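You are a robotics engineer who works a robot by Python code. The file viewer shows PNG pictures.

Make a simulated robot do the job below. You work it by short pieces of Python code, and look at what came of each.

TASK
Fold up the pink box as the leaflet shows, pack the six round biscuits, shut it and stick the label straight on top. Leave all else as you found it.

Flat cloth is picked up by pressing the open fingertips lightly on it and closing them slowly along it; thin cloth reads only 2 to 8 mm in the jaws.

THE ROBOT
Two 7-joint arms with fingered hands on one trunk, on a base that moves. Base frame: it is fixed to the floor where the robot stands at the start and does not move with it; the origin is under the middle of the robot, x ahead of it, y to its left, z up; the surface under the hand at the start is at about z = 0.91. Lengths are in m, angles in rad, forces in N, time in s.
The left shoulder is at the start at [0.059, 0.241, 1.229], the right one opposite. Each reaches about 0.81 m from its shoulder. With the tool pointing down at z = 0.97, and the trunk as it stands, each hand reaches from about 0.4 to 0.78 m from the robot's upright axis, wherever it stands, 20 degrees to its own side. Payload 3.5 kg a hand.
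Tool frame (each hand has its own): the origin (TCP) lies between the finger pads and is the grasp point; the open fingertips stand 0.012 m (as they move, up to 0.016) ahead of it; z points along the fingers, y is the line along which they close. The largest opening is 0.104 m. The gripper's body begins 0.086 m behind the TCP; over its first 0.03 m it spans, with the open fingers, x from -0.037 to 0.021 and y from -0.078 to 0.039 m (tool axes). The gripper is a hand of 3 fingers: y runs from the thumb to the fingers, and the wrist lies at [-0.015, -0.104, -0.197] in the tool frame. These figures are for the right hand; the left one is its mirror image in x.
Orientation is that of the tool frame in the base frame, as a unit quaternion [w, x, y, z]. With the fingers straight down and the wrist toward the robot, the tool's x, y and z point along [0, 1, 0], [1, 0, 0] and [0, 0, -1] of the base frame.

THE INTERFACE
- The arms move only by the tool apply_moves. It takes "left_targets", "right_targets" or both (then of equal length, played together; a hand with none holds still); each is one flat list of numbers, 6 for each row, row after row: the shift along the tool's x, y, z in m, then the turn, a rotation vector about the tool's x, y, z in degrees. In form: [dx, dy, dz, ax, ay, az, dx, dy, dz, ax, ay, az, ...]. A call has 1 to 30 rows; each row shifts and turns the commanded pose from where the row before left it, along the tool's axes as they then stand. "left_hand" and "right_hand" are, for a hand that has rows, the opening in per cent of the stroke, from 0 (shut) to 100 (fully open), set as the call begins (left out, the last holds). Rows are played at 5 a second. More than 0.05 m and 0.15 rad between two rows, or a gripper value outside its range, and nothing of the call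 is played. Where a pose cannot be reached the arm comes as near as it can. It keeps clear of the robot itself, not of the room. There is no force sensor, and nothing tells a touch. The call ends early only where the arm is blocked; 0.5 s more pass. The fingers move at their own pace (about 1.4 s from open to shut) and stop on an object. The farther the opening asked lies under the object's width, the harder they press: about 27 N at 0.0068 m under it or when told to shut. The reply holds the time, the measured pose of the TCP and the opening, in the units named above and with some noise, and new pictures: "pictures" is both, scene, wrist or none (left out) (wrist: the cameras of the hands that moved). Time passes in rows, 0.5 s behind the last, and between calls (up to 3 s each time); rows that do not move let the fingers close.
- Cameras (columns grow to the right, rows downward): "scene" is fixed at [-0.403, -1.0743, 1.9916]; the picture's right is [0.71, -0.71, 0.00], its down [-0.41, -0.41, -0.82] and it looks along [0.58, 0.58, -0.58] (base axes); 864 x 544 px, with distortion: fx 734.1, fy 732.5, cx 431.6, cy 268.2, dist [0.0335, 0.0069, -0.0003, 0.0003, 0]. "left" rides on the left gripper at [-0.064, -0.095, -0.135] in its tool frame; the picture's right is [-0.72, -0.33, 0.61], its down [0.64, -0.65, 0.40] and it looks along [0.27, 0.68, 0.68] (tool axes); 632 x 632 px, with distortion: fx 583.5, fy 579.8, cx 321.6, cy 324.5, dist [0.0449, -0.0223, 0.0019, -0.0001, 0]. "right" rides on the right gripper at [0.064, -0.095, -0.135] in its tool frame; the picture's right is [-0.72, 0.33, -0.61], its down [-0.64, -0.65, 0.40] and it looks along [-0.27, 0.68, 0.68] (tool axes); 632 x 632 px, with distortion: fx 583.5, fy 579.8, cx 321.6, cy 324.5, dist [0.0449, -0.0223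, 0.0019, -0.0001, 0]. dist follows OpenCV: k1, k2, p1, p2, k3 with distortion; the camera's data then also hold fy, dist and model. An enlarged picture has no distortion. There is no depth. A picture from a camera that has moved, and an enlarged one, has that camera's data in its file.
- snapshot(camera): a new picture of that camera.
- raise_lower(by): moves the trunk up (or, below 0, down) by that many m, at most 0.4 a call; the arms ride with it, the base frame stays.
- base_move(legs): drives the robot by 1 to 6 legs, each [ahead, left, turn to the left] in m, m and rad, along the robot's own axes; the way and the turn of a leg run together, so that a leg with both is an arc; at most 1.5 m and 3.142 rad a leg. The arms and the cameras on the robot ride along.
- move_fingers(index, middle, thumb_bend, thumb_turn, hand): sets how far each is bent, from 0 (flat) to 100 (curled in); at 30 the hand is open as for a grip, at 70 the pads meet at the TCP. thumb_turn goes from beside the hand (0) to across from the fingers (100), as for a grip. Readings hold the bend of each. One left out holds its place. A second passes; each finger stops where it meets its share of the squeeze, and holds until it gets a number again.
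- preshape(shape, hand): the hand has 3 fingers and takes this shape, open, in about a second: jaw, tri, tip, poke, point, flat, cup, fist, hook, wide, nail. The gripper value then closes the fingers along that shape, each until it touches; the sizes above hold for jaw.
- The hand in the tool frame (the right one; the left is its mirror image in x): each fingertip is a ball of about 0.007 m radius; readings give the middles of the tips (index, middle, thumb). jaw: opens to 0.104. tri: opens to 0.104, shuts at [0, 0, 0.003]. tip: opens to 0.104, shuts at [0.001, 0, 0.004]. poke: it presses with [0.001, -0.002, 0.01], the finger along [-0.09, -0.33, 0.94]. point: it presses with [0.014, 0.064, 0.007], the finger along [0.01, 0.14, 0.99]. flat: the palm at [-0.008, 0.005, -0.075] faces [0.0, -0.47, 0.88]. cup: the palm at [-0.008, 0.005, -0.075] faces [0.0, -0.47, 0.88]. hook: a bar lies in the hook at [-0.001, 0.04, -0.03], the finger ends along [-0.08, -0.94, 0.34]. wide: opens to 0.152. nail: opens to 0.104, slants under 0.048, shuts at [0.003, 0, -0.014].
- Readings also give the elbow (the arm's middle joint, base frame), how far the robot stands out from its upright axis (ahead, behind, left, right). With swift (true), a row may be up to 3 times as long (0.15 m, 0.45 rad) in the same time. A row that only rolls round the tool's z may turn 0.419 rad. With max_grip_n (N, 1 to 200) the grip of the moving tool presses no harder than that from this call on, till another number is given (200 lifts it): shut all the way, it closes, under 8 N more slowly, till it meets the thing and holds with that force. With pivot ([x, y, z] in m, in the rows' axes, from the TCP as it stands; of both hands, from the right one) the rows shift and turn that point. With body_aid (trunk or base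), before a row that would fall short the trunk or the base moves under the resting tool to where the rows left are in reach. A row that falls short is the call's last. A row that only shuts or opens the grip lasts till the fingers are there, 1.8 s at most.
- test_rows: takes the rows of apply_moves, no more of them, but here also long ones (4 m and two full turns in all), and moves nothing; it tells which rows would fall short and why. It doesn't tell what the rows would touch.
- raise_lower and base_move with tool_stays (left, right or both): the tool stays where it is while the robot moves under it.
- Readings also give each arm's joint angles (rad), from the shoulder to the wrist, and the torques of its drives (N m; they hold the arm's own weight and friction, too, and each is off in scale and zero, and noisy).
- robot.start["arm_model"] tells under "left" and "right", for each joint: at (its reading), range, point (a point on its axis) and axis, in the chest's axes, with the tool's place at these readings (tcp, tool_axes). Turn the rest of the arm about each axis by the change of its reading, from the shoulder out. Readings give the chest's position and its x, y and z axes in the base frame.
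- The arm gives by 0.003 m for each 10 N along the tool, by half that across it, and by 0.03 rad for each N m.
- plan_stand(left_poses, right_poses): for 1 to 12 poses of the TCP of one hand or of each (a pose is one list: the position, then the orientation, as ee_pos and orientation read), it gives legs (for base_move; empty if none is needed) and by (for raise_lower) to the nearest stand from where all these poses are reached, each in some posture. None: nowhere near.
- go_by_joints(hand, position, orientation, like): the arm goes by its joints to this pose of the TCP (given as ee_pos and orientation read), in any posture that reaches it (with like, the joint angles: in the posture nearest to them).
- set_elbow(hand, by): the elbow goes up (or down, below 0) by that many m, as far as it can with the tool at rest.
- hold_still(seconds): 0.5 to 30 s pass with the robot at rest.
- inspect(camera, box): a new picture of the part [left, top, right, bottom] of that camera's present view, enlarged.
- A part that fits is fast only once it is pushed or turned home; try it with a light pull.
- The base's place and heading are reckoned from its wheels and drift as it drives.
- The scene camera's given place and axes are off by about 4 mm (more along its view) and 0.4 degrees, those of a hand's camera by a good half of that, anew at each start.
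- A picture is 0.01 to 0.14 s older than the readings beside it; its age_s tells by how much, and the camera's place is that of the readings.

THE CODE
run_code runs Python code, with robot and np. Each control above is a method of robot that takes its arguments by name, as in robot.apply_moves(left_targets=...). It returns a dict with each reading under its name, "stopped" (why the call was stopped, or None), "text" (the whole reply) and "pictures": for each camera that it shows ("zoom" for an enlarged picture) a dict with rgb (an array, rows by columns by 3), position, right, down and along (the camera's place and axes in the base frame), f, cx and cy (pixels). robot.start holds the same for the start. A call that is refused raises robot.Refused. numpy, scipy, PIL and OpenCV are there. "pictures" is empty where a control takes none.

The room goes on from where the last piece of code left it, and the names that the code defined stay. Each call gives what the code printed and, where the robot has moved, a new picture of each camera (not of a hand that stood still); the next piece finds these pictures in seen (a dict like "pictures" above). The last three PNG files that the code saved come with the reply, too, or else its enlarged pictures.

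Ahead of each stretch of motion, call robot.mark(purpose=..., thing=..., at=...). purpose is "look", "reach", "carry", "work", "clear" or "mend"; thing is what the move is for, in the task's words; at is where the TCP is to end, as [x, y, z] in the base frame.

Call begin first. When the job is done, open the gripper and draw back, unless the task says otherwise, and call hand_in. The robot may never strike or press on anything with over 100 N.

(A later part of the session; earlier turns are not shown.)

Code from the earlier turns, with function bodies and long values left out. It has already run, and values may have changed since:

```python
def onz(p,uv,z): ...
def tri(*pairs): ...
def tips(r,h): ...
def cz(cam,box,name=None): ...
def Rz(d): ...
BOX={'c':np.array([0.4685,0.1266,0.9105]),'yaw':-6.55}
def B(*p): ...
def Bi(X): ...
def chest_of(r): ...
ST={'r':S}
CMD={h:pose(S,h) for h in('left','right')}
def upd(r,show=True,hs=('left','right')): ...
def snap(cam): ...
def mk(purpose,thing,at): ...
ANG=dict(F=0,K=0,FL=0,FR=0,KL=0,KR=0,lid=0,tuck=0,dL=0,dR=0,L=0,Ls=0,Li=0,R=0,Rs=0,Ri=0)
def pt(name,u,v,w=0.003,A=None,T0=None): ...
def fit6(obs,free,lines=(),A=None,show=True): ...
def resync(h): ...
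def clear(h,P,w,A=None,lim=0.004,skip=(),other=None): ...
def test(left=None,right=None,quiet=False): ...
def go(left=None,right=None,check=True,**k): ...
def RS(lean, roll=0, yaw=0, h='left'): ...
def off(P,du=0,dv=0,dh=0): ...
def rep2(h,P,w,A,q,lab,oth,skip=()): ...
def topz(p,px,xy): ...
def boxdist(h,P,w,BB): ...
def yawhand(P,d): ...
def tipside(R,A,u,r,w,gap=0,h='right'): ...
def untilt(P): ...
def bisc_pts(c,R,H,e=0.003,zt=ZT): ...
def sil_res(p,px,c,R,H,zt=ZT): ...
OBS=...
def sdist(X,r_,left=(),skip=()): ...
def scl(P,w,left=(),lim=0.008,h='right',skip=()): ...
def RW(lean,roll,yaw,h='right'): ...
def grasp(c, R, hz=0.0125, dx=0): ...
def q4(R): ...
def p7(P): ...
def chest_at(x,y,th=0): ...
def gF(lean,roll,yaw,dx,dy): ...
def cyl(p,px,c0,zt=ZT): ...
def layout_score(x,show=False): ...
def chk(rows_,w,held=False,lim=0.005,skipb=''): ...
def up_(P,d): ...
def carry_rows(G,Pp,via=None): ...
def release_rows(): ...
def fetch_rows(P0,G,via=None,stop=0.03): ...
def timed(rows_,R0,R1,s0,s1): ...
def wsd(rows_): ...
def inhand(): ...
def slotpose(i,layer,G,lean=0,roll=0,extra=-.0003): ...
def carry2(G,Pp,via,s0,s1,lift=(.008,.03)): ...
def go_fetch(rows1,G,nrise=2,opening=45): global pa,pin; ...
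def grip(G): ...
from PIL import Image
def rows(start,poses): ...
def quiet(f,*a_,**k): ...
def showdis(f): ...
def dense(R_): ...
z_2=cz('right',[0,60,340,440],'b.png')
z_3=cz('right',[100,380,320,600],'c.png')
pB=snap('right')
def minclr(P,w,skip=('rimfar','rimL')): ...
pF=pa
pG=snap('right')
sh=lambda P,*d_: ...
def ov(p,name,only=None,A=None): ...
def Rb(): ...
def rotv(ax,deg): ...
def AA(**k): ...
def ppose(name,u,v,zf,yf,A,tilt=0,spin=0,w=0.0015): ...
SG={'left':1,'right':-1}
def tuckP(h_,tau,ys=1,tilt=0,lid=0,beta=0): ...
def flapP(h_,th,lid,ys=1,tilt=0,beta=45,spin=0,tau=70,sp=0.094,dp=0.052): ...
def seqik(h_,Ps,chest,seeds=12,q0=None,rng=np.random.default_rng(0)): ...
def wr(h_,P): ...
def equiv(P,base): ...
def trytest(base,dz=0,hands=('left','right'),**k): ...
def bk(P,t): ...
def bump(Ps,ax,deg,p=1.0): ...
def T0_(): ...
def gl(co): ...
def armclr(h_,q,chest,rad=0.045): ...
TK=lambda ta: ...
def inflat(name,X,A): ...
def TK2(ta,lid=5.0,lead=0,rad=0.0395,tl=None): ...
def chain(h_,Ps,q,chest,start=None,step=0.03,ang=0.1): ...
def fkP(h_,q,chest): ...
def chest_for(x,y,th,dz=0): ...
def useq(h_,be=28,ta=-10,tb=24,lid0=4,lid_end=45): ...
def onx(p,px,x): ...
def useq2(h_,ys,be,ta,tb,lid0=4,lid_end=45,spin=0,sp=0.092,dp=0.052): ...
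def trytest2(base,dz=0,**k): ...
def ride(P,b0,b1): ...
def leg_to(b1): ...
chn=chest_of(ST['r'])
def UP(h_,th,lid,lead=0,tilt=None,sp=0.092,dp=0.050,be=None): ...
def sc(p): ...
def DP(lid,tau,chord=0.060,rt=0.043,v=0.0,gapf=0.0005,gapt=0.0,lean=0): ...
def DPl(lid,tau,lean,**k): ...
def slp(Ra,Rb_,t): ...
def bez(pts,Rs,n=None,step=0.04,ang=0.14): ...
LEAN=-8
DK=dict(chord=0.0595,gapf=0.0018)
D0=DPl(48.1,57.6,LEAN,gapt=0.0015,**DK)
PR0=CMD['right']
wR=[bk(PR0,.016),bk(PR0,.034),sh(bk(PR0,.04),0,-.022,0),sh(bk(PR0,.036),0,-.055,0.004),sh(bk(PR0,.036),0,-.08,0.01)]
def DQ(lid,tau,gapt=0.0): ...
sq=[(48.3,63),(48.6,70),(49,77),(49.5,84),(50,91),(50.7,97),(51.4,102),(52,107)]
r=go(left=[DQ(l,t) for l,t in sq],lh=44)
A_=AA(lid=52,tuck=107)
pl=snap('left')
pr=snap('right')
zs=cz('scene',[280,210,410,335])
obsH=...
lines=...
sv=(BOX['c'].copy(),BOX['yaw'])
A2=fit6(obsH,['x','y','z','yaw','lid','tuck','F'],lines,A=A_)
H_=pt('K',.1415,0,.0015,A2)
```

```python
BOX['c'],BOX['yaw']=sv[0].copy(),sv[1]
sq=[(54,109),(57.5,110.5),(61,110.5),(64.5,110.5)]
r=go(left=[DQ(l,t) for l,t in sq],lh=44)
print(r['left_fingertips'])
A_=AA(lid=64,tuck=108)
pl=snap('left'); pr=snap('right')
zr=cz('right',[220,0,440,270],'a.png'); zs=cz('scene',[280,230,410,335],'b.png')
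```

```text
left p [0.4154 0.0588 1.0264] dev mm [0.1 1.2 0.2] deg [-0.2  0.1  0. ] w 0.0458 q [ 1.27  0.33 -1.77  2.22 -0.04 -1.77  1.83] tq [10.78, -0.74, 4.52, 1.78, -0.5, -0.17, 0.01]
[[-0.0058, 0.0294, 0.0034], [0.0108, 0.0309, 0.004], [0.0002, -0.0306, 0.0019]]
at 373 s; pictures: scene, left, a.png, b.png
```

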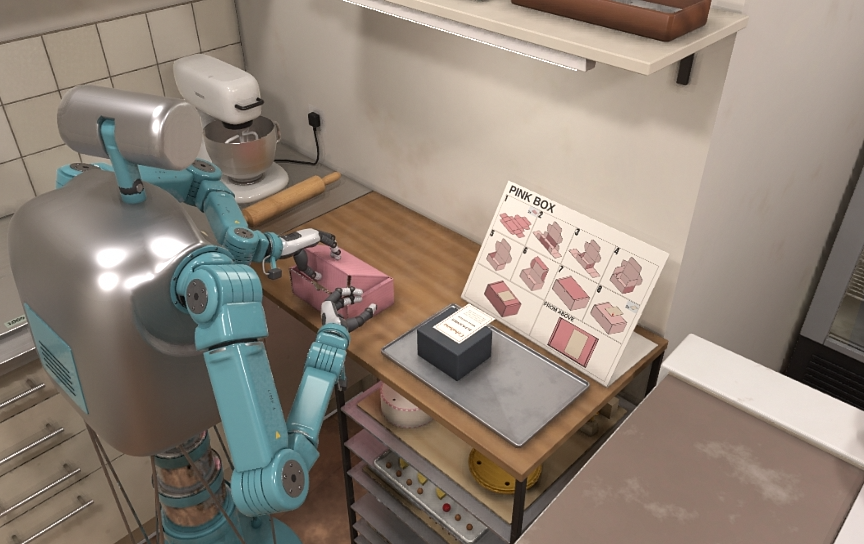

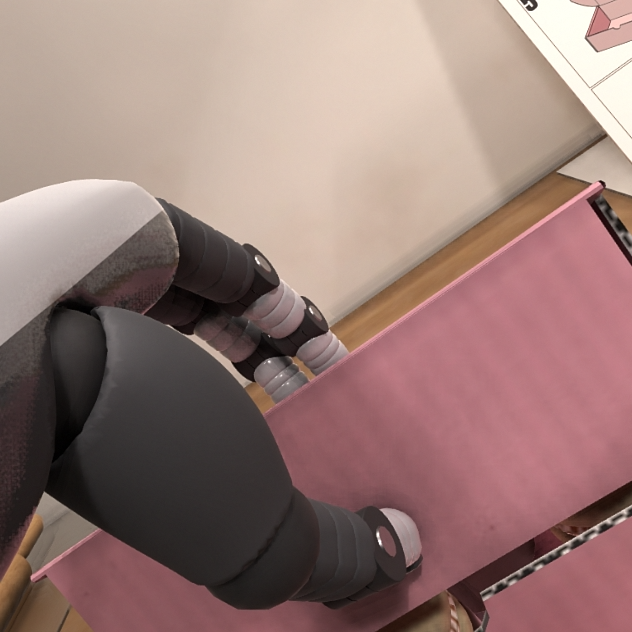

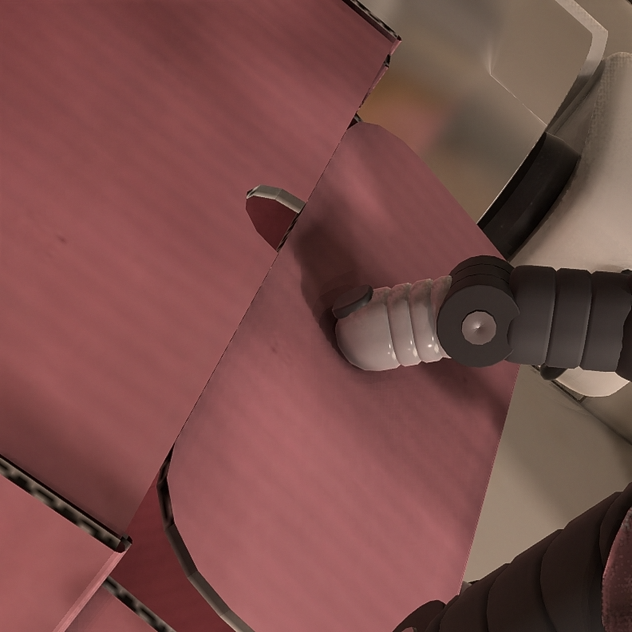

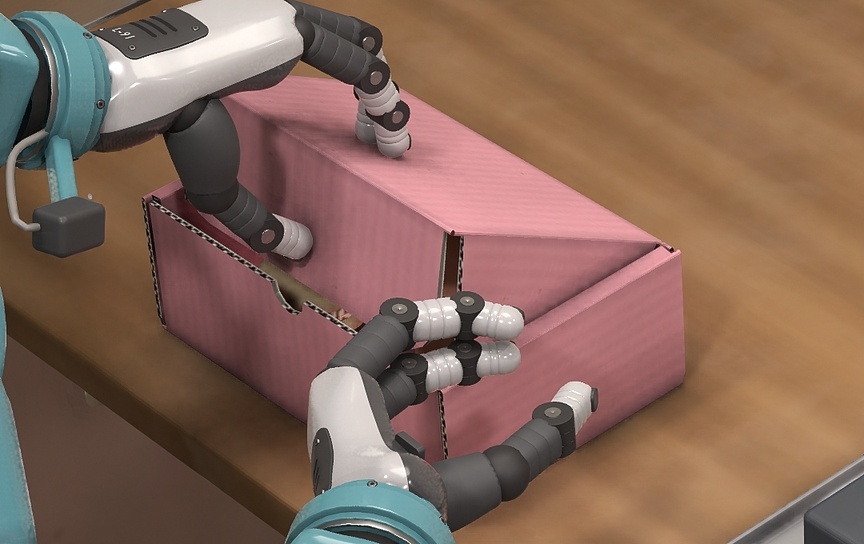

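```python
from scipy.optimize import brentq
Pa=DQ(72,110); tipsT=np.array([0,0.0302,0.0037])
fA=Pa[0]+Pa[1]@tipsT; fl=inflat('lid',fA,AA(lid=72)); print(fl)
def FIN(lid,pitch):
    c_=pt('lid',fl[0],fl[1],fl[2],AA(lid=lid)); R_=rotv(Rb()@[0,1,0],pitch)@Pa[1]
    return (c_-R_@tipsT,R_)
def tau_w(lid):
    def g(t):
        A_=AA(lid=lid,tuck=t); return Bi(pt('tuck',.344,0,0,A_))[0]+0.0675
    return brentq(g,60,130)
print('chord elev',np.degrees(np.arcsin(Pa[1][2,1])))
fs=[(73,5),(74.5,12),(77,20),(80.5,28),(84.5,35),(88,41),(91,45),(92.7,47),(93.6,47)]
FP=[DQ(68.5,110.5),Pa]+[FIN(l,p) for l,p in fs]
for (l,p),P_ in zip([(68.5,0),(72,0)]+fs,FP):
    t_=tau_w(l) if p>3 else 108
    print(l,p,round(t_),np.round(P_[0],3),clear('left',P_,0.046,AA(lid=l,tuck=t_),lim=0.008,other=('right',CMD['right'],0.028)),'thumb',np.round(Bi(P_[0]+P_[1]@[0,-.0306,.002]),4))
qs,e,m,ij=chain('left',FP,ST['r']['left_joint angles'],chn,CMD['left']); print(e,m,ij,np.round(qs[-1],2)); test(left=FP)
```

```text
[ 0.2363 -0.     -0.0087]
chord elev 36.18373032442585
68.5 0 108 [0.413 0.058 1.019] lid/mtip 1; tuck/ttip -2 thumb [-0.0625  0.0002  0.0908]
72 0 108 [0.41  0.058 1.012] F/ttip 1; lid/mtip 1; tuck/ttip -1 thumb [-0.0636  0.0002  0.0826]
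73 5 100 [0.408 0.057 1.013] F/ttip 2; lid/mtip 1; tuck/ttip -2 thumb [-0.0672  0.0002  0.0856]
74.5 12 100 [0.406 0.057 1.014] F/ttip 6; lid/mtip 1; tuck/ttip 3 thumb [-0.0715  0.0002  0.09  ]
77 20 99 [0.403 0.057 1.014] lid/mtip 1; tuck/ttip 7 thumb [-0.0758  0.0002  0.0942]
80.5 28 97 [0.401 0.057 1.013] lid/mtip 1 thumb [-0.0794  0.0002  0.0971]
84.5 35 94 [0.399 0.057 1.01 ] lid/mtip 1 thumb [-0.0816  0.0002  0.0981]
88 41 91 [0.399 0.057 1.008] lid/mtip 1 thumb [-0.0825  0.0002  0.0988]
91 45 89 [0.398 0.057 1.005] lid/mtip 1 thumb [-0.0827  0.0002  0.098 ]
92.7 47 87 [0.398 0.057 1.003] lid/mtip 1 thumb [-0.0826  0.0002  0.0973]
93.6 47 86 [0.398 0.057 1.002] lid/mtip 1 thumb [-0.0827  0.0002  0.0958]
3.0325400449831225e-15 0.1887138362895735 (np.int64(1), np.int64(5)) [ 1.27  0.36 -1.42  1.99  0.8  -1.6   1.59]
11 every row is in reach
at 373 s; pictures: scene
```

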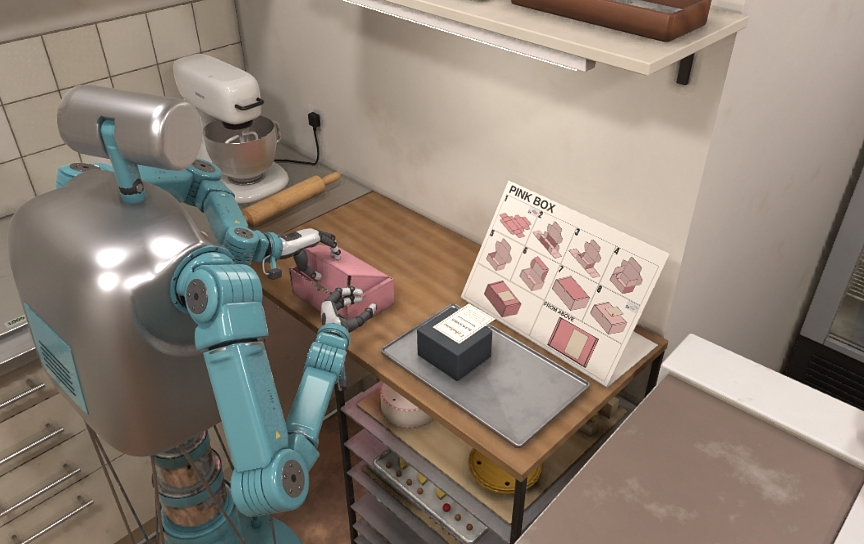

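```python
def FIN(lid,pitch):
    roll_=0.007*np.radians(pitch+lid-72)*0.8
    c_=pt('lid',fl[0]-roll_,fl[1],fl[2],AA(lid=lid)); R_=rotv(Rb()@[0,1,0],pitch)@Pa[1]
    return (c_-R_@tipsT,R_)
fs=[(73,6),(74.5,13),(77,21),(80.5,29),(84.5,36),(88,41),(91,44),(92.7,45),(93.8,45)]
FP=[DQ(68.5,110.5),Pa]+[FIN(l,p) for l,p in fs]
mk('work','lid',FP[-1][0])
r=go(left=FP,lh=44)
print(r['left_fingertips'],[np.round(Bi(X_),4) for X_ in tips(ST['r'],'left')])
pl=snap('left'); pr=snap('right')
zr=cz('right',[100,0,440,400],'a.png'); zs=cz('scene',[280,230,410,335],'b.png')
```

```text
left p [0.4046 0.0581 1.0017] dev mm [0.2 0.7 1.1] deg [ 0.1 -0.  -0.3] w 0.044 q [ 1.27  0.36 -1.42  1.99  0.76 -1.59  1.59] tq [11.51, -0.02, 4.87, 2.12, -0.41, 0.17, 0.1]
[[-0.0058, 0.0294, 0.0034], [0.0112, 0.0278, 0.0029], [0.0006, -0.0304, 0.0029]] [array([-0.0172, -0.0052,  0.0849]), array([-0.019 ,  0.0117,  0.0833]), array([-0.0764,  0.0015,  0.0937])]
at 375 s; pictures: scene, left, a.png, b.png
```

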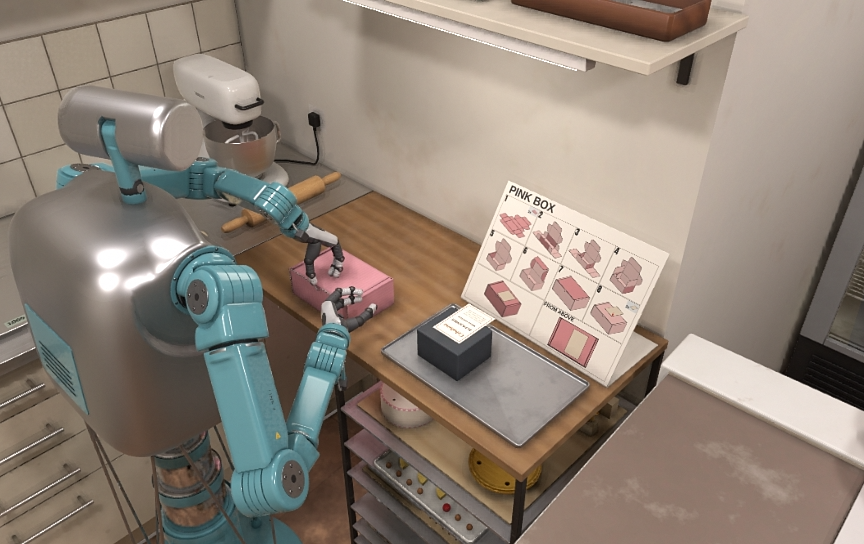

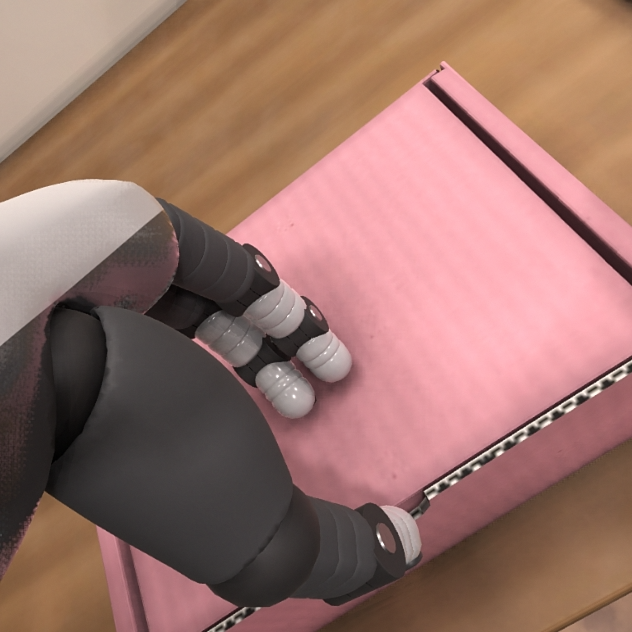

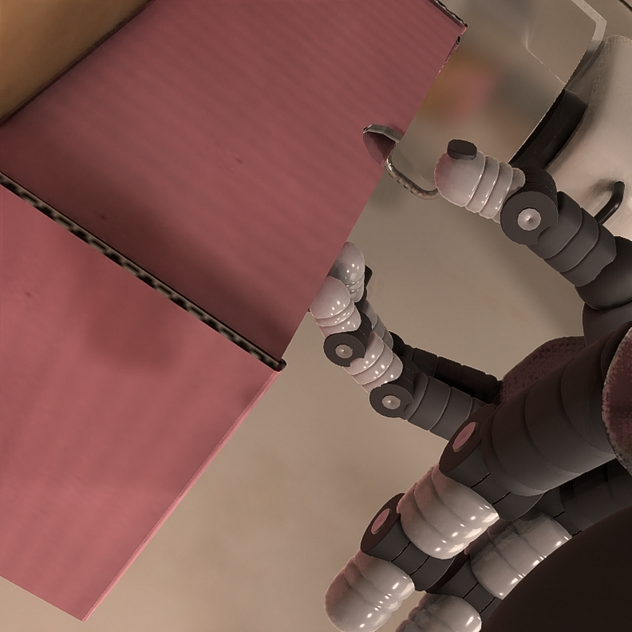

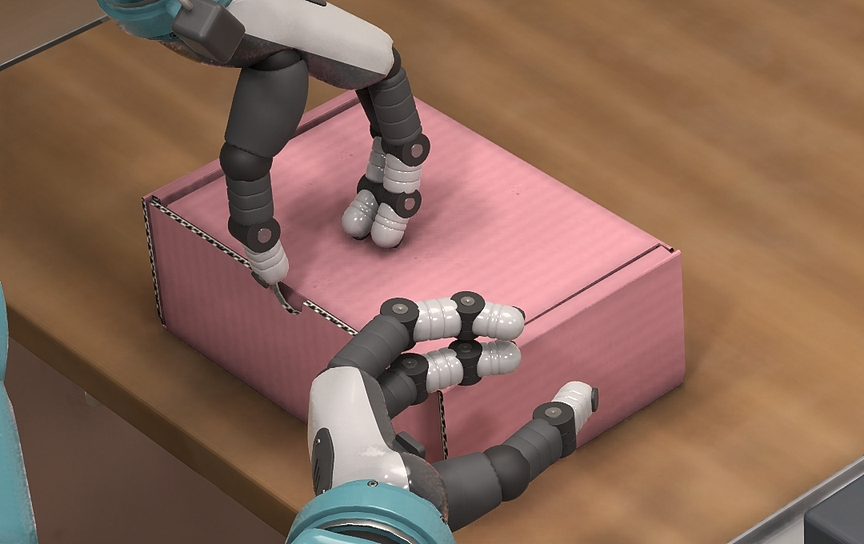

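```python
ANG.update(lid=92.8,tuck=88,dL=89,dR=89)
print('plate R far',tri((pG,(51,569)),(pB,(306,366)),(z_3,(268,149))))
print('plate R near',tri((pG,(3,546)),(pB,(277,375)),(z_3,(191,177))))
print('plate L far',tri((pG,(311,185)),(pF,(211,273))))
print('label corners',tri((pG,(380,266)),(pF,(262,343)),(z_2,(262,121))),tri((pG,(239,572)),(pF,(112,594)),(pB,(360,293))))
za=cz('scene',[405,285,505,385],'a.png'); zb=cz('scene',[535,290,615,375],'b.png'); zc=cz('scene',[580,285,650,345],'c.png')
```

```text
plate R far (array([ 0.5492, -0.3252,  0.9894]), [0.0013, 0.0006, 0.0007])
plate R near (array([ 0.542 , -0.3253,  0.989 ]), [0.0014, 0.0007, 0.0007])
plate L far (array([ 0.5479, -0.2189,  0.9821]), [0.0003, 0.0003])
label corners (array([ 0.5735, -0.2371,  0.9887]), [0.001, 0.0006, 0.0005]) (array([ 0.5738, -0.3135,  0.9886]), [0.0012, 0.0005, 0.0013])
at 375 s; pictures: a.png, b.png, c.png
```

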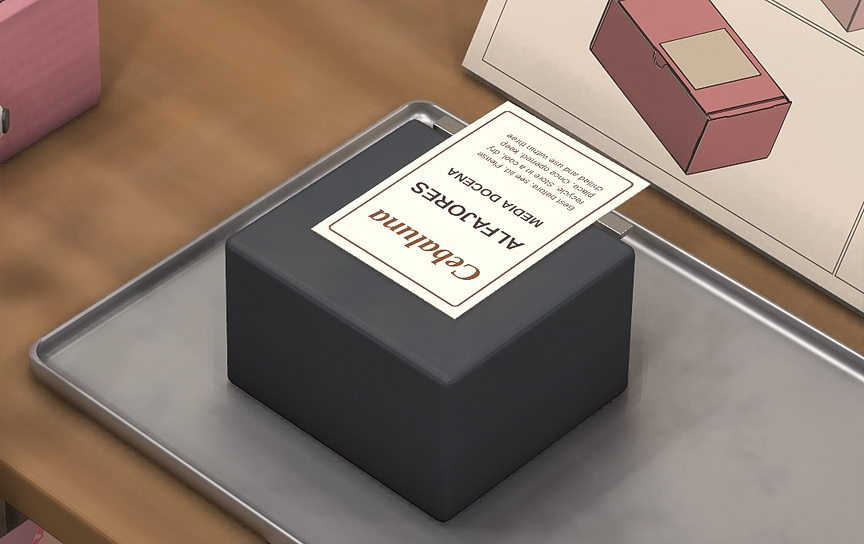

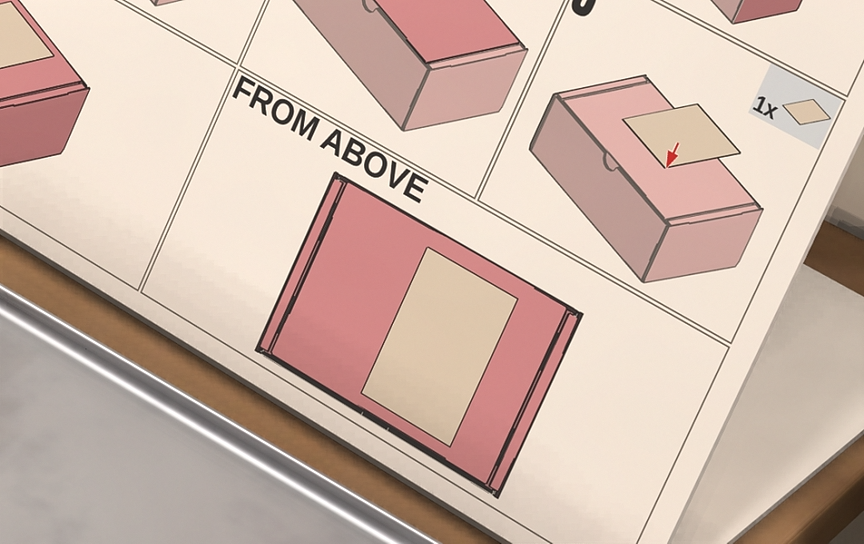

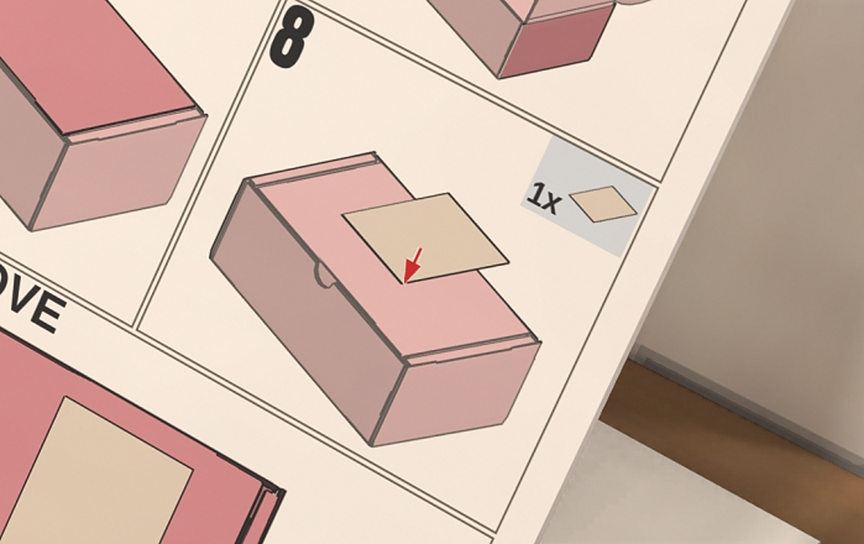

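```python
import cv2
Hm=cv2.getPerspectiveTransform(np.float32([(256,350),(336,172),(583,314),(497,497)]),np.float32([(-.0705,.104),(.0705,.104),(.0705,-.104),(-.0705,-.104)]))
Lq=cv2.perspectiveTransform(np.float32([[(427,247),(518,298),(450,447),(361,394)]]),Hm)[0]; print(np.round(Lq,4),Lq.mean(0))
cs=[onz(za,px,0.9887) for px in [(507,100),(650,184),(454,319),(311,231)]]
print(np.round(cs,4),[round(float(np.linalg.norm(cs[i]-cs[(i+1)%4])),4) for i in range(4)])
print('disp top',[np.round(onz(za,px,0.987),4) for px in [(226,246),(446,386),(634,246)]],'foot',np.round(onz(za,(444,521),0.9125),4))
```

```text
[[ 0.0566  0.0186]
 [ 0.0576 -0.0572]
 [-0.0575 -0.0581]
 [-0.0581  0.0177]] [-0.0004 -0.0198]
[[ 0.5741 -0.2376  0.9887]
 [ 0.5732 -0.3142  0.9887]
 [ 0.4597 -0.3131  0.9887]
 [ 0.4592 -0.2381  0.9887]] [0.0766, 0.1135, 0.075, 0.1148]
disp top [array([ 0.4312, -0.2193,  0.987 ]), array([ 0.4313, -0.3351,  0.987 ]), array([ 0.5415, -0.333 ,  0.987 ])] foot [ 0.436  -0.3317  0.9125]
at 375 s; pictures: none, as the robot has not moved
```

```python
OBS['disp']=np.array([[0.431,-0.335,0.9],[0.5425,-0.216,0.987]]); OBS['plate']=np.array([[0.540,-0.327,0.983],[0.5495,-0.218,0.9875]])
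OBS['label']=np.array([[0.459,-0.3135,0.988],[0.574,-0.2372,0.9895]])
def LR(psi,al=0,ro=0):
    c_,s_=np.cos(np.radians(psi)),np.sin(np.radians(psi)); z_=np.array([c_,s_,0]); y_=np.array([0,0,-1.])
    R_=np.c_[np.cross(y_,z_),y_,z_]
    return R_@rotv((1,0,0),-al)@rotv((0,0,1),ro)
print(LR(-120,15)[:,2])
def LP(pt_,psi,al): R_=LR(psi,al); return (np.array(pt_)-R_@np.array([0,0,.0035]),R_)
def chest_for(x,y,th,dz=0):
    bx,by,bt=ST['r']['robot x, y, heading']; c0=chest_of(ST['r'])
    M=rotv((0,0,1),np.degrees(th-bt)); return (M@(c0[0]-np.array([bx,by,0]))+np.array([x,y,dz]),M@c0[1])
for psi,al in [(-110,0),(-110,10),(-122,0),(-122,10),(-135,10),(-135,20)]:
    Gp=LP((0.5625,-0.251,0.9887),psi,al)
    print((psi,al),'wr',np.round(wr('right',Gp),3),scl(Gp,0.0,lim=0.03,skip=('label',))[1],'| open',scl(bk(Gp,0.0),0.02,lim=0.01,skip=('label',))[1])
    for base,dz in [((0.04,0.08,0.2),0),((0.04,0.08,0.2),-0.1),((0.05,0.05,0.35),0),((0.04,-0.02,0.2),0)]:
        o=seqik('right',[Gp],chest_for(*base,dz),seeds=7)
        print('     ',base,dz,[('e%.3f m%.2f'%x[:2],np.round(x[3][0],1).tolist()) for x in o[:2]])
```

```text
[-0.483  -0.8365 -0.2588]
(-110, 0) wr [ 0.645 -0.068  1.093] disp/itip 7; plate/itip 0; rimfar/mMCP 24; rimL/mMCP 29 | open disp/itip 7; plate/itip 6
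      (0.04, 0.08, 0.2) 0 [('e0.000 m0.16', [1.0, -0.2, 0.7, 0.9, 1.5, 1.7, 1.7]), ('e0.000 m0.15', [1.0, -0.3, 0.8, 0.9, -1.6, -1.7, -1.4])]
      (0.04, 0.08, 0.2) -0.1 [('e0.000 m0.11', [1.1, -0.3, 0.7, 1.1, -1.7, -1.8, -1.7]), ('e0.000 m0.05', [1.8, 0.5, -2.2, 1.1, -1.6, 2.0, 2.6])]
      (0.05, 0.05, 0.35) 0 [('e0.000 m0.11', [1.5, 0.7, -2.1, 1.2, -1.7, 1.9, 2.8]), ('e0.000 m0.11', [1.5, 0.7, -2.1, 1.2, -1.7, 1.9, 2.8])]
      (0.04, -0.02, 0.2) 0 [('e0.000 m0.07', [1.4, 0.1, -2.0, 0.6, -1.8, 1.9, 2.6]), ('e0.000 m0.07', [1.4, 0.1, -2.0, 0.6, -1.8, 1.9, 2.6])]
(-110, 10) wr [ 0.638 -0.088  1.126] disp/itip 8; plate/itip 1 | open disp/itip 8; plate/itip 7
      (0.04, 0.08, 0.2) 0 [('e0.000 m0.20', [1.5, 0.6, -1.9, 1.1, -1.8, 1.8, 2.6]), ('e0.000 m0.19', [1.5, 0.6, -1.9, 1.1, -1.8, 1.8, 2.6])]
      (0.04, 0.08, 0.2) -0.1 [('e0.000 m0.12', [1.8, 0.6, -2.1, 1.2, -1.6, 1.9, 2.6]), ('e0.000 m0.10', [1.8, 0.6, -2.1, 1.2, 1.5, -1.9, -0.5])]
      (0.05, 0.05, 0.35) 0 [('e0.000 m0.17', [1.5, 0.8, -2.0, 1.3, 1.4, -1.8, -0.3]), ('e0.000 m0.17', [1.5, 0.8, -1.9, 1.3, -1.8, 1.8, 2.8])]
      (0.04, -0.02, 0.2) 0 [('e0.000 m0.18', [1.5, 0.3, -2.0, 0.9, -1.6, 1.8, 2.7]), ('e0.000 m0.16', [1.5, 0.3, -2.0, 0.9, -1.7, 1.8, 2.7])]
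(-122, 0) wr [ 0.681 -0.089  1.093] disp/itip 8; plate/itip 1; rimfar/mMCP 22 | open disp/itip 8; plate/itip 7
      (0.04, 0.08, 0.2) 0 [('e0.000 m0.30', [1.4, -0.1, 1.9, 0.3, 0.6, 1.7, 2.2]), ('e0.000 m0.17', [1.2, -0.0, 0.9, 0.3, -1.6, -1.8, -1.1])]
      (0.04, 0.08, 0.2) -0.1 [('e0.000 m0.14', [1.3, -0.2, 1.0, 0.8, -1.9, -1.9, -1.4]), ('e0.000 m0.14', [1.3, -0.2, 1.0, 0.8, -1.9, -1.9, -1.4])]
      (0.05, 0.05, 0.35) 0 [('e0.000 m0.20', [1.1, -0.2, 1.1, 0.9, -1.8, -1.7, -1.3]), ('e0.000 m0.15', [1.2, -0.2, 1.4, 0.9, 1.0, 1.6, 1.9])]
      (0.04, -0.02, 0.2) 0 [('e0.016 m0.00', [1.4, 0.1, -1.7, 0.3, 1.2, -2.0, -0.6]), ('e0.016 m0.04', [1.4, -0.0, -1.9, 0.1, 1.3, -2.0, -0.7])]
(-122, 10) wr [ 0.67  -0.107  1.126] disp/itip 8; plate/itip 1 | open disp/itip 9; plate/itip 7
      (0.04, 0.08, 0.2) 0 [('e0.000 m0.18', [1.2, -0.2, 1.2, 0.8, 1.3, 1.7, 1.8]), ('e0.000 m0.16', [1.5, 0.5, -1.9, 0.8, 1.4, -1.8, -0.5])]
      (0.04, 0.08, 0.2) -0.1 [('e0.000 m0.13', [1.3, -0.3, 1.0, 1.0, -1.8, -1.8, -1.5]), ('e0.000 m0.13', [1.3, -0.3, 1.0, 1.0, -1.8, -1.8, -1.5])]
      (0.05, 0.05, 0.35) 0 [('e0.000 m0.16', [1.5, 0.7, -2.0, 1.1, 1.5, -1.8, -0.3]), ('e0.000 m0.16', [1.1, -0.2, 1.1, 1.1, -1.7, -1.7, -1.5])]
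      (0.04, -0.02, 0.2) 0 [('e0.000 m0.13', [1.3, -0.3, 1.1, 0.5, 1.5, 1.8, 2.1]), ('e0.000 m0.12', [1.5, 0.2, -1.9, 0.5, -1.6, 1.9, 2.7])]
(-135, 10) wr [ 0.7   -0.135  1.126] disp/itip 9; plate/itip 2; leaflet/wrist 26 | open plate/itip 8
      (0.04, 0.08, 0.2) 0 [('e0.003 m0.12', [1.3, 0.1, 0.8, 0.2, -1.3, -1.9, -0.9]), ('e0.003 m0.09', [1.4, 0.3, -1.5, 0.2, 1.1, -1.9, -0.7])]
      (0.04, 0.08, 0.2) -0.1 [('e0.000 m0.15', [1.5, -0.1, 1.4, 0.6, -2.1, -1.9, -1.2]), ('e0.000 m0.10', [1.5, -0.1, 1.3, 0.6, -1.9, -1.9, -1.2])]
      (0.05, 0.05, 0.35) 0 [('e0.000 m0.26', [1.3, -0.1, 1.3, 0.9, -1.9, -1.7, -1.2]), ('e0.000 m0.26', [1.4, -0.1, 1.7, 0.9, 1.0, 1.6, 2.0])]
      (0.04, -0.02, 0.2) 0 [('e0.014 m0.05', [1.4, 0.1, -1.6, 0.1, 1.2, -2.0, -0.5]), ('e0.015 m0.13', [1.4, -0.2, 1.5, 0.3, 1.2, 1.9, 2.3])]
(-135, 20) wr [ 0.681 -0.154  1.155] disp/itip 10; plate/itip 3 | open plate/itip 9
      (0.04, 0.08, 0.2) 0 [('e0.000 m0.26', [1.3, -0.1, 1.3, 0.7, 1.4, 1.7, 2.0]), ('e0.000 m0.26', [1.5, -0.1, 1.8, 0.7, 1.0, 1.5, 2.0])]
      (0.04, 0.08, 0.2) -0.1 [('e0.000 m0.22', [1.8, -0.2, 1.9, 0.9, 0.7, 1.6, 2.0]), ('e0.000 m0.20', [1.5, -0.2, 1.3, 0.9, -1.9, -1.8, -1.3])]
      (0.05, 0.05, 0.35) 0 [('e0.000 m0.20', [1.5, 0.9, -1.8, 1.1, 1.5, -1.8, -0.2]), ('e0.000 m0.19', [1.3, -0.2, 1.4, 1.1, -1.8, -1.6, -1.3])]
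      (0.04, -0.02, 0.2) 0 [('e0.000 m0.17', [1.5, 0.3, -1.8, 0.6, 1.6, -1.8, -0.3]), ('e0.000 m0.16', [1.5, 0.3, -1.8, 0.6, 1.5, -1.8, -0.3])]
at 375 s; pictures: none, as the robot has not moved
```

```python
LABC=np.array([0.5165,-0.2754,0.9887]); LL,LWd=0.1145,0.076
def lab_in_hand(psi,pin_):   # label frame (x toward the pinched end) in the tool frame, once aligned with the pads
    P_=LP(pin_,psi,0); return (P_[1].T@(LABC-P_[0]),P_[1].T@np.eye(3))
def place_pose(LH,g_back=0,g_left=0,dz=0.0004,du=0,dv=-0.020):
    Rl=Rb()@rotv((0,0,1),180); c_=B(du,dv,0.0762+dz)
    piv=B(du+LL/2,dv+LWd/2,0.0762+dz)
    M=rotv(Rb()@[0,1,0],g_back)@rotv(Rb()@[-1,0,0],g_left)
    Rl=M@Rl; c_=piv+M@(c_-piv)
    R_=Rl@LH[1].T
    return (c_-R_@LH[0],R_)
pin_=(0.5625,-0.251,0.9887)
for psi in (-105,-118,-128):
    LH=lab_in_hand(psi,pin_)
    for gb,gl in [(14,0),(18,0),(22,0),(0,22),(0,28),(10,10),(12,14)]:
        P_=place_pose(LH,gb,gl); print(psi,gb,gl,np.round(P_[0],3),'wr',np.round(wr('right',P_),2),clear('right',P_,0.0,ANG,lim=0.004,skip=('tuck','dL','dR','FL','FR','Ri','Li')))
```

```text
-105 14 0 [0.407 0.009 1.012] wr [ 0.37 -0.18  1.13] F/mPIP -7; lid/iPIP -8; R/iPIP -8; Rs/iPIP -9
-105 18 0 [0.409 0.009 1.019] wr [ 0.38 -0.18  1.14] F/mPIP -1; lid/iPIP -0; R/iPIP -1; Rs/iPIP -1
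-105 22 0 [0.412 0.009 1.025] wr [ 0.39 -0.18  1.15] 
-105 0 22 [0.404 0.014 1.011] wr [ 0.34 -0.12  1.18] F/mPIP -3; lid/mPIP 1; R/mPIP 2; Rs/mPIP -0
-105 0 28 [0.404 0.017 1.017] wr [ 0.34 -0.1   1.2 ] 
-105 10 10 [0.408 0.01  1.016] wr [ 0.37 -0.16  1.16] F/mPIP -3; lid/mPIP 1; R/mPIP 0; Rs/mPIP 1
-105 12 14 [0.41  0.011 1.024] wr [ 0.38 -0.14  1.18] 
-118 14 0 [0.407 0.009 1.012] wr [ 0.33 -0.16  1.14] F/iPIP -6; lid/iPIP -6; R/iPIP -6; Rs/iPIP -6
-118 18 0 [0.409 0.009 1.019] wr [ 0.34 -0.16  1.15] F/iPIP 3; lid/iPIP 2; R/iPIP 3; Rs/iPIP 2
-118 22 0 [0.411 0.01  1.026] wr [ 0.35 -0.16  1.16] 
-118 0 22 [0.403 0.014 1.011] wr [ 0.3  -0.1   1.17] F/mDIP -2; lid/mDIP 1
-118 0 28 [0.403 0.017 1.017] wr [ 0.3  -0.08  1.19] 
-118 10 10 [0.407 0.01  1.016] wr [ 0.33 -0.14  1.16] F/mPIP 1; lid/iPIP 4
-118 12 14 [0.409 0.011 1.024] wr [ 0.34 -0.13  1.18] 
-128 14 0 [0.406 0.01  1.012] wr [ 0.3  -0.14  1.14] F/iPIP -4; lid/iPIP -3; R/iPIP 1; Rs/iPIP -0
-128 18 0 [0.408 0.01  1.019] wr [ 0.32 -0.14  1.16] 
-128 22 0 [0.411 0.01  1.026] wr [ 0.33 -0.14  1.17] 
-128 0 22 [0.403 0.014 1.011] wr [ 0.27 -0.08  1.16] F/mDIP -2; lid/mDIP 1
-128 0 28 [0.403 0.017 1.017] wr [ 0.27 -0.06  1.18] 
-128 10 10 [0.406 0.011 1.016] wr [ 0.3  -0.12  1.16] F/mDIP 3
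-128 12 14 [0.408 0.012 1.024] wr [ 0.31 -0.11  1.18]
at 375 s; pictures: none, as the robot has not moved
```

```python
PSI,AL=-118,8
Gp=LP(pin_,PSI,AL); LH=lab_in_hand(PSI,pin_); PL=place_pose(LH,19,0)
b_now=np.array(ST['r']['robot x, y, heading']); qR0=np.array(ST['r']['right_joint angles'])
def turnpath(Gp,PL,n=22):
    lift=sh(Gp,0.008,0.004,0.04)
    out=[sh(Gp,.002,0,.012),lift]
    hv=up_(PL,0.04)
    for i in range(1,n+1):
        t=i/n; p_=(1-t)**2*lift[0]+2*t*(1-t)*np.array([.56,-.05,1.10])+t*t*hv[0]
        Rz_=rotv((0,0,1),180.7*t); Rt=slp(lift[1],rotv((0,0,1),-180.7)@hv[1],t)
        out.append((p_,Rz_@Rt))
    return out
for B3 in [(0.03,0.06,0.30),(0.04,0.07,0.22)]:
    ch3=chest_for(*B3)
    Pst=ride(CMD['right'],b_now,np.array(B3))
    app=bez([Pst[0],(.5,-.08,1.12),(.62,-.15,1.06),bk(Gp,.045)[0]],[Pst[1],LR(-30,20),Gp[1]])
    qs,e,m,ij=chain('right',app+[Gp],qR0,ch3,Pst); print(B3,'approach',len(app),'e %.3f m %.2f'%(e,m),ij); print(np.round(qs[[3,7,11,15,-1]],1))
    for nm_,q_ in [('same',qs[-1]),('flip',qs[-1]*np.array([1,1,1,1,1,-1,1])+np.array([0,0,0,0,-np.pi*np.sign(qs[-1][4]),0,-np.pi*np.sign(qs[-1][6])]))]:
        TP=turnpath(Gp,PL)
        q1,e1,m1,ij1=chain('right',TP[:13],q_,ch3,Gp)
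        B4=(-0.04,0.02,0.05); ch4=chest_for(*B4); Pm=ride(TP[12],np.array(B3),np.array(B4))
        q2,e2,m2,ij2=chain('right',TP[15:]+[PL],q1[-1],ch4,Pm)
        print('  ',nm_,np.round(q_,1),'e %.3f m %.2f'%(e1,m1),np.round(q1[-1],1),'| e %.3f m %.2f'%(e2,m2),np.round(q2[-1],1))
```

```text
(0.03, 0.06, 0.3) approach 20 e 0.030 m 0.00 (np.int64(1), np.int64(3))
[[-0.   0.7 -0.1  2.5 -2.5  1.1  1.7]
 [ 0.5  0.7 -0.4  2.4 -2.6  1.9  1.9]
 [ 1.2  0.8 -1.1  2.  -2.3  2.   2.3]
 [ 1.4  0.6 -1.5  1.4 -2.1  2.   2.5]
 [ 1.3  0.6 -1.5  0.9 -2.   2.   2.7]]
   same [ 1.3  0.6 -1.5  0.9 -2.   2.   2.7] e 0.000 m 0.00 [ 1.7  0.8 -1.9  2.4 -2.4  1.8  2.5] | e 0.000 m 0.02 [ 2.   0.6 -2.4  2.  -2.1  0.1  0.9]
   flip [ 1.3  0.6 -1.5  0.9  1.1 -2.  -0.5] e 0.000 m 0.00 [ 1.7  0.8 -1.9  2.4  0.8 -1.8 -0.7] | e 0.000 m 0.02 [ 2.   0.6 -2.4  2.   1.1 -0.1 -2.3]
(0.04, 0.07, 0.22) approach 20 e 0.027 m 0.00 (np.int64(1), np.int64(3))
[[-0.   0.6 -0.1  2.5 -2.6  1.1  1.7]
 [ 0.6  0.6 -0.5  2.4 -2.7  1.9  1.9]
 [ 1.2  0.7 -1.2  2.  -2.4  2.   2.3]
 [ 1.4  0.6 -1.5  1.3 -2.2  2.   2.5]
 [ 1.3  0.5 -1.5  0.9 -2.1  2.   2.6]]
   same [ 1.3  0.5 -1.5  0.9 -2.1  2.   2.6] e 0.000 m 0.00 [ 1.7  0.7 -1.9  2.3 -2.4  1.8  2.4] | e 0.000 m 0.02 [ 2.   0.6 -2.4  2.  -2.1  0.1  0.9]
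   flip [ 1.3  0.5 -1.5  0.9  1.  -2.  -0.5] e 0.000 m 0.00 [ 1.7  0.7 -1.9  2.3  0.8 -1.8 -0.7] | e 0.000 m 0.02 [ 2.   0.6 -2.4  2.   1.1 -0.1 -2.3]
at 375 s; pictures: none, as the robot has not moved
```

```python
PSI,AL=-116,12
Gp=LP(pin_,PSI,AL); B3=(0.05,0.045,0.19)
M1=(np.array([0.475,-0.185,1.075]),LR(-35,12))
pR=bez([CMD['right'][0],(.42,-.13,1.04),(.47,-.17,1.05),M1[0]],[CMD['right'][1],M1[1]])
WL=(np.array([0.44,0.21,1.08]),RS(0,0,-30,'left'))
pL=[up_(CMD['left'],.006),up_(CMD['left'],.025)]; pL+=bez([pL[-1][0],(.41,.09,1.08),WL[0]],[CMD['left'][1],WL[1]],n=len(pR)-2)
print(len(pR),[ (i,x) for i,x in enumerate([clear('right',a_,0.028,ANG,lim=0.012,other=('left',b_,0.045))+scl(a_,0.028,lim=0.015)[1] for a_,b_ in zip(pR,pL)]) if x])
qs,e,m,ij=chain('right',pR,qR0,chn,CMD['right']); print(e,m,ij,np.round(qs[-1],2)); test(left=pL,right=pR)
for f_ in (.33,.66,1):
    bb=b_now+(np.array(B3)-b_now)*f_; P_=ride(M1,b_now,bb); Q_=ride(WL,b_now,bb); print(np.round(P_[0],3),clear('right',P_,0.028,ANG,lim=0.03,other=('left',Q_,0.045)),scl(P_,0.028,lim=0.03)[1],np.round(Q_[0],3))
M2=ride(M1,b_now,np.array(B3)); preP=bk(Gp,0.04)
app=bez([M2[0],(.60,-.15,1.04),preP[0]],[M2[1],Gp[1]])
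print([ (i,x) for i,x in enumerate([clear('right',a_,0.028,ANG,lim=0.015)+scl(a_,0.028,lim=0.015)[1] for a_ in app]) if x])
q2,e,m,ij=chain('right',app+[Gp],qs[-1],chest_for(*B3),M2); print(e,m,ij,np.round(q2[-1],2))
print(robot.test_rows(right_targets=rows(CMD['right'],pR+[equiv(P_,B3) for P_ in app+[Gp]]))['text'][:300])
```

```text
12 []
6.921470374271127e-08 0.0 (np.int64(6), np.int64(4)) [ 1.21  0.64 -1.3   2.12 -2.57  2.01  1.82]
12 every row is in reach
[ 0.508 -0.158  1.075]   [0.451 0.234 1.08 ]
[ 0.54  -0.131  1.075]   [0.46  0.257 1.08 ]
[ 0.571 -0.102  1.075]   [0.468 0.281 1.08 ]
[]
1.5982259872826702e-11 0.000544698561307122 (np.int64(6), np.int64(5)) [ 1.35  0.5  -1.52  0.99 -2.04  2.    2.68]
every row is in reach
right fingertips at the last pose, as now bent (base frame): [[0.438, -0.323, 0.968], [0.452, -0.333, 0.967], [0.438, -0.334, 1.011]]
at 375 s; pictures: scene
```

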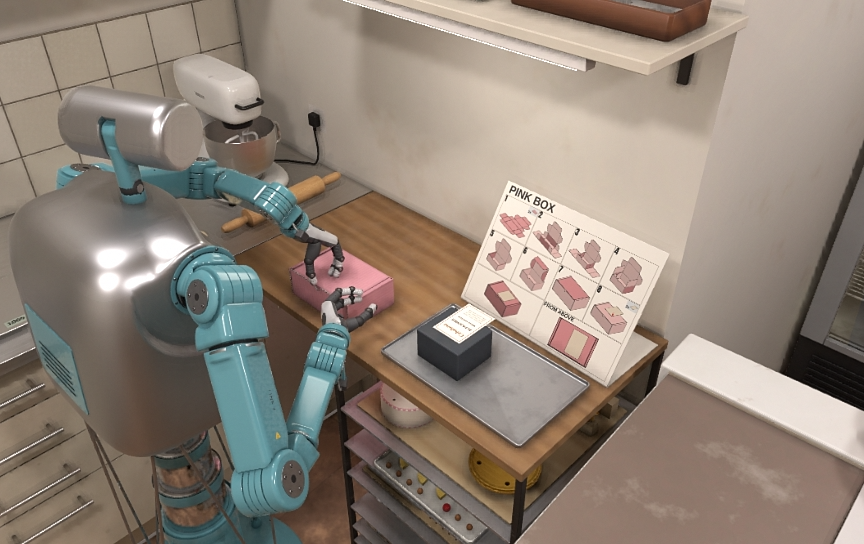

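```python
mk('reach','label',Gp[0])
r=go(left=pL,right=pR,lh=44,rh=19)
pl=snap('left'); ov(pl,'a.png',only=['lid','L','R','F'])
zs=cz('scene',[280,230,410,335],'b.png')
```

```text
left p [0.4416 0.2081 1.0805] dev mm [ 1.6 -1.9  0.5] deg [-0.   0.1  0. ] w 0.0448 q [ 1.38  0.92 -1.24  1.96  1.5  -1.09 -0.06] tq [12.26, 0.68, 6.41, 1.08, 0.04, 0.62, 0.12]
right p [ 0.4755 -0.1851  1.0748] dev mm [ 0.5 -0.1 -0.2] deg [ 0.1 -0.1 -0.1] w 0.0293 q [ 1.2   0.64 -1.29  2.12 -2.58  2.01  1.81] tq [14.73, 0.75, 3.89, 1.25, -0.43, -0.02, -0.14]
at 379 s; pictures: scene, right, left, a.png, b.png
```

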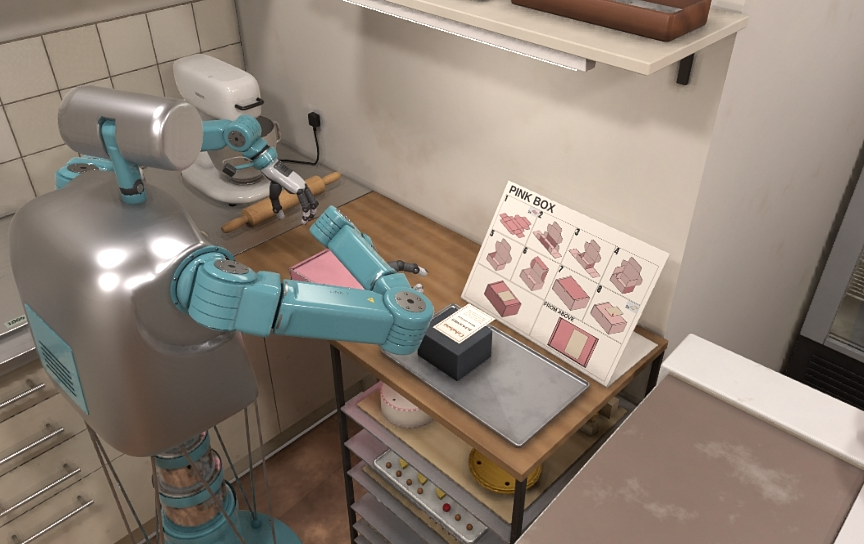

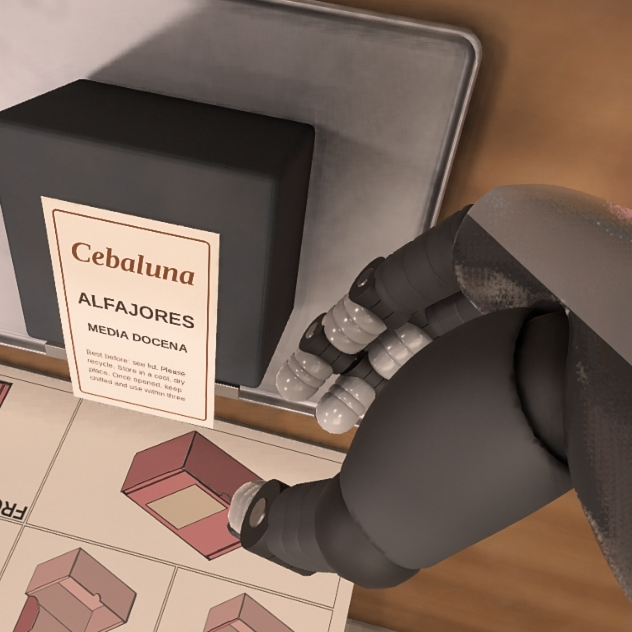

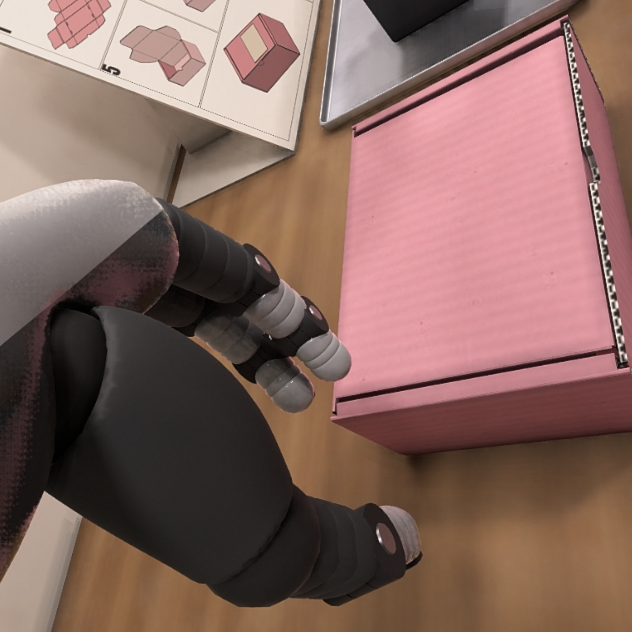

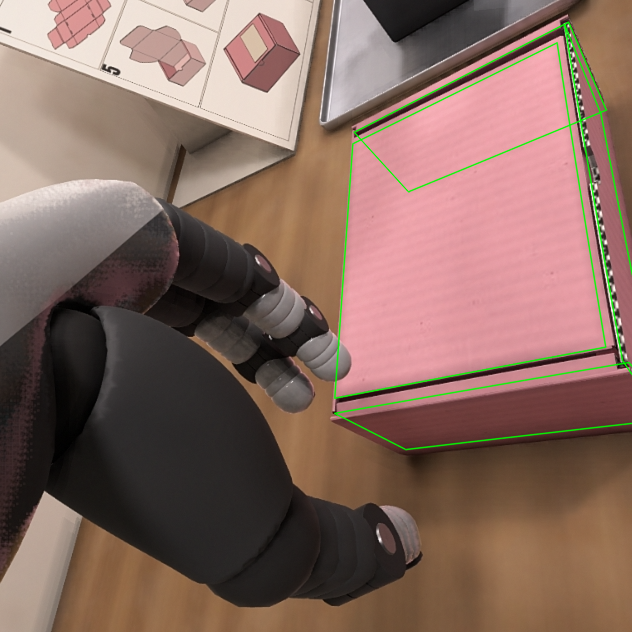

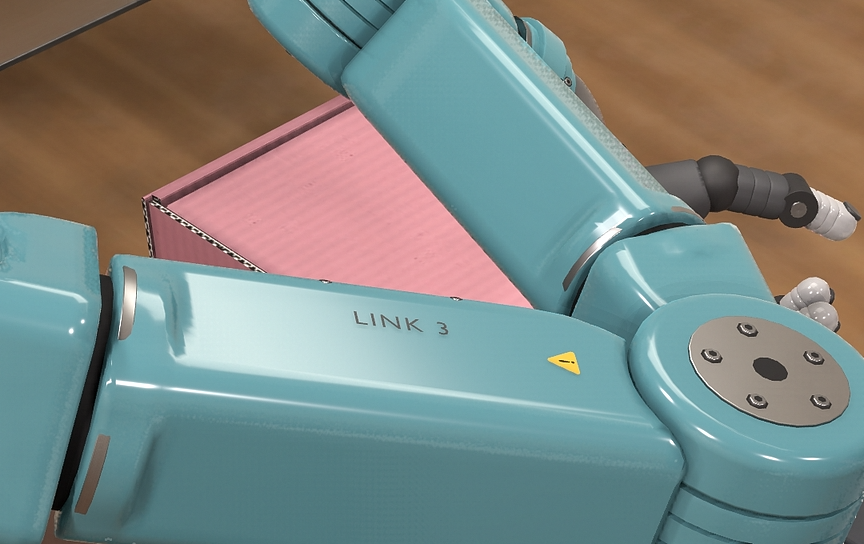

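```python
pM=snap('right')
print(np.round([onz(pM,px,0.9887) for px in [(42,197),(219,234),(213,427),(76,394)]],4))
lg=leg_to(B3); print(lg)
r=robot.base_move(legs=[lg]); upd(r,False)
for h_ in SG: CMD[h_]=resync(h_)
print(r['robot x, y, heading'],r['stopped'],r['right_elbow'])
chn=chest_of(ST['r']); pM2=snap('right'); Image.fromarray(pM2['rgb']).save('a.png')
preP=bk(Gp,0.045)
app=bez([CMD['right'][0],(.60,-.15,1.045),preP[0]],[CMD['right'][1],Gp[1]])
bad=[x for x in [clear('right',a_,0.028,ANG,lim=0.01)+scl(a_,0.028,lim=0.01)[1] for a_ in app] if x]; print(bad)
t_=test(right=app+[Gp])
if not bad and not r['stopped']:
    r=go(right=app,rh=19); print(r['right_elbow'])
```

```text
[[ 0.4599 -0.3153  0.9887]
 [ 0.4596 -0.2396  0.9887]
 [ 0.5718 -0.2392  0.9887]
 [ 0.571  -0.3136  0.9887]]
[0.06153394393309871, -0.012438111720317696, 0.176]
resync left [28.4 68.8  0.9]
resync right [94.9 82.4 -0.2]
[0.0499, 0.0451, 0.188] None [0.4033, -0.2948, 1.173]
[]
13 every row is in reach
right p [ 0.5846 -0.2065  0.9988] dev mm [1.3 1.9 0. ] deg [-0.  -0.2 -0.3] w 0.0293 q [ 1.46  0.31 -1.76  0.72 -1.84  1.91  2.64] tq [19.17, 1.16, 2.37, -0.31, -0.26, 0.21, -0.08]
[0.4388, -0.1874, 1.2192]
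at 383 s; pictures: scene, right, left, a.png
```

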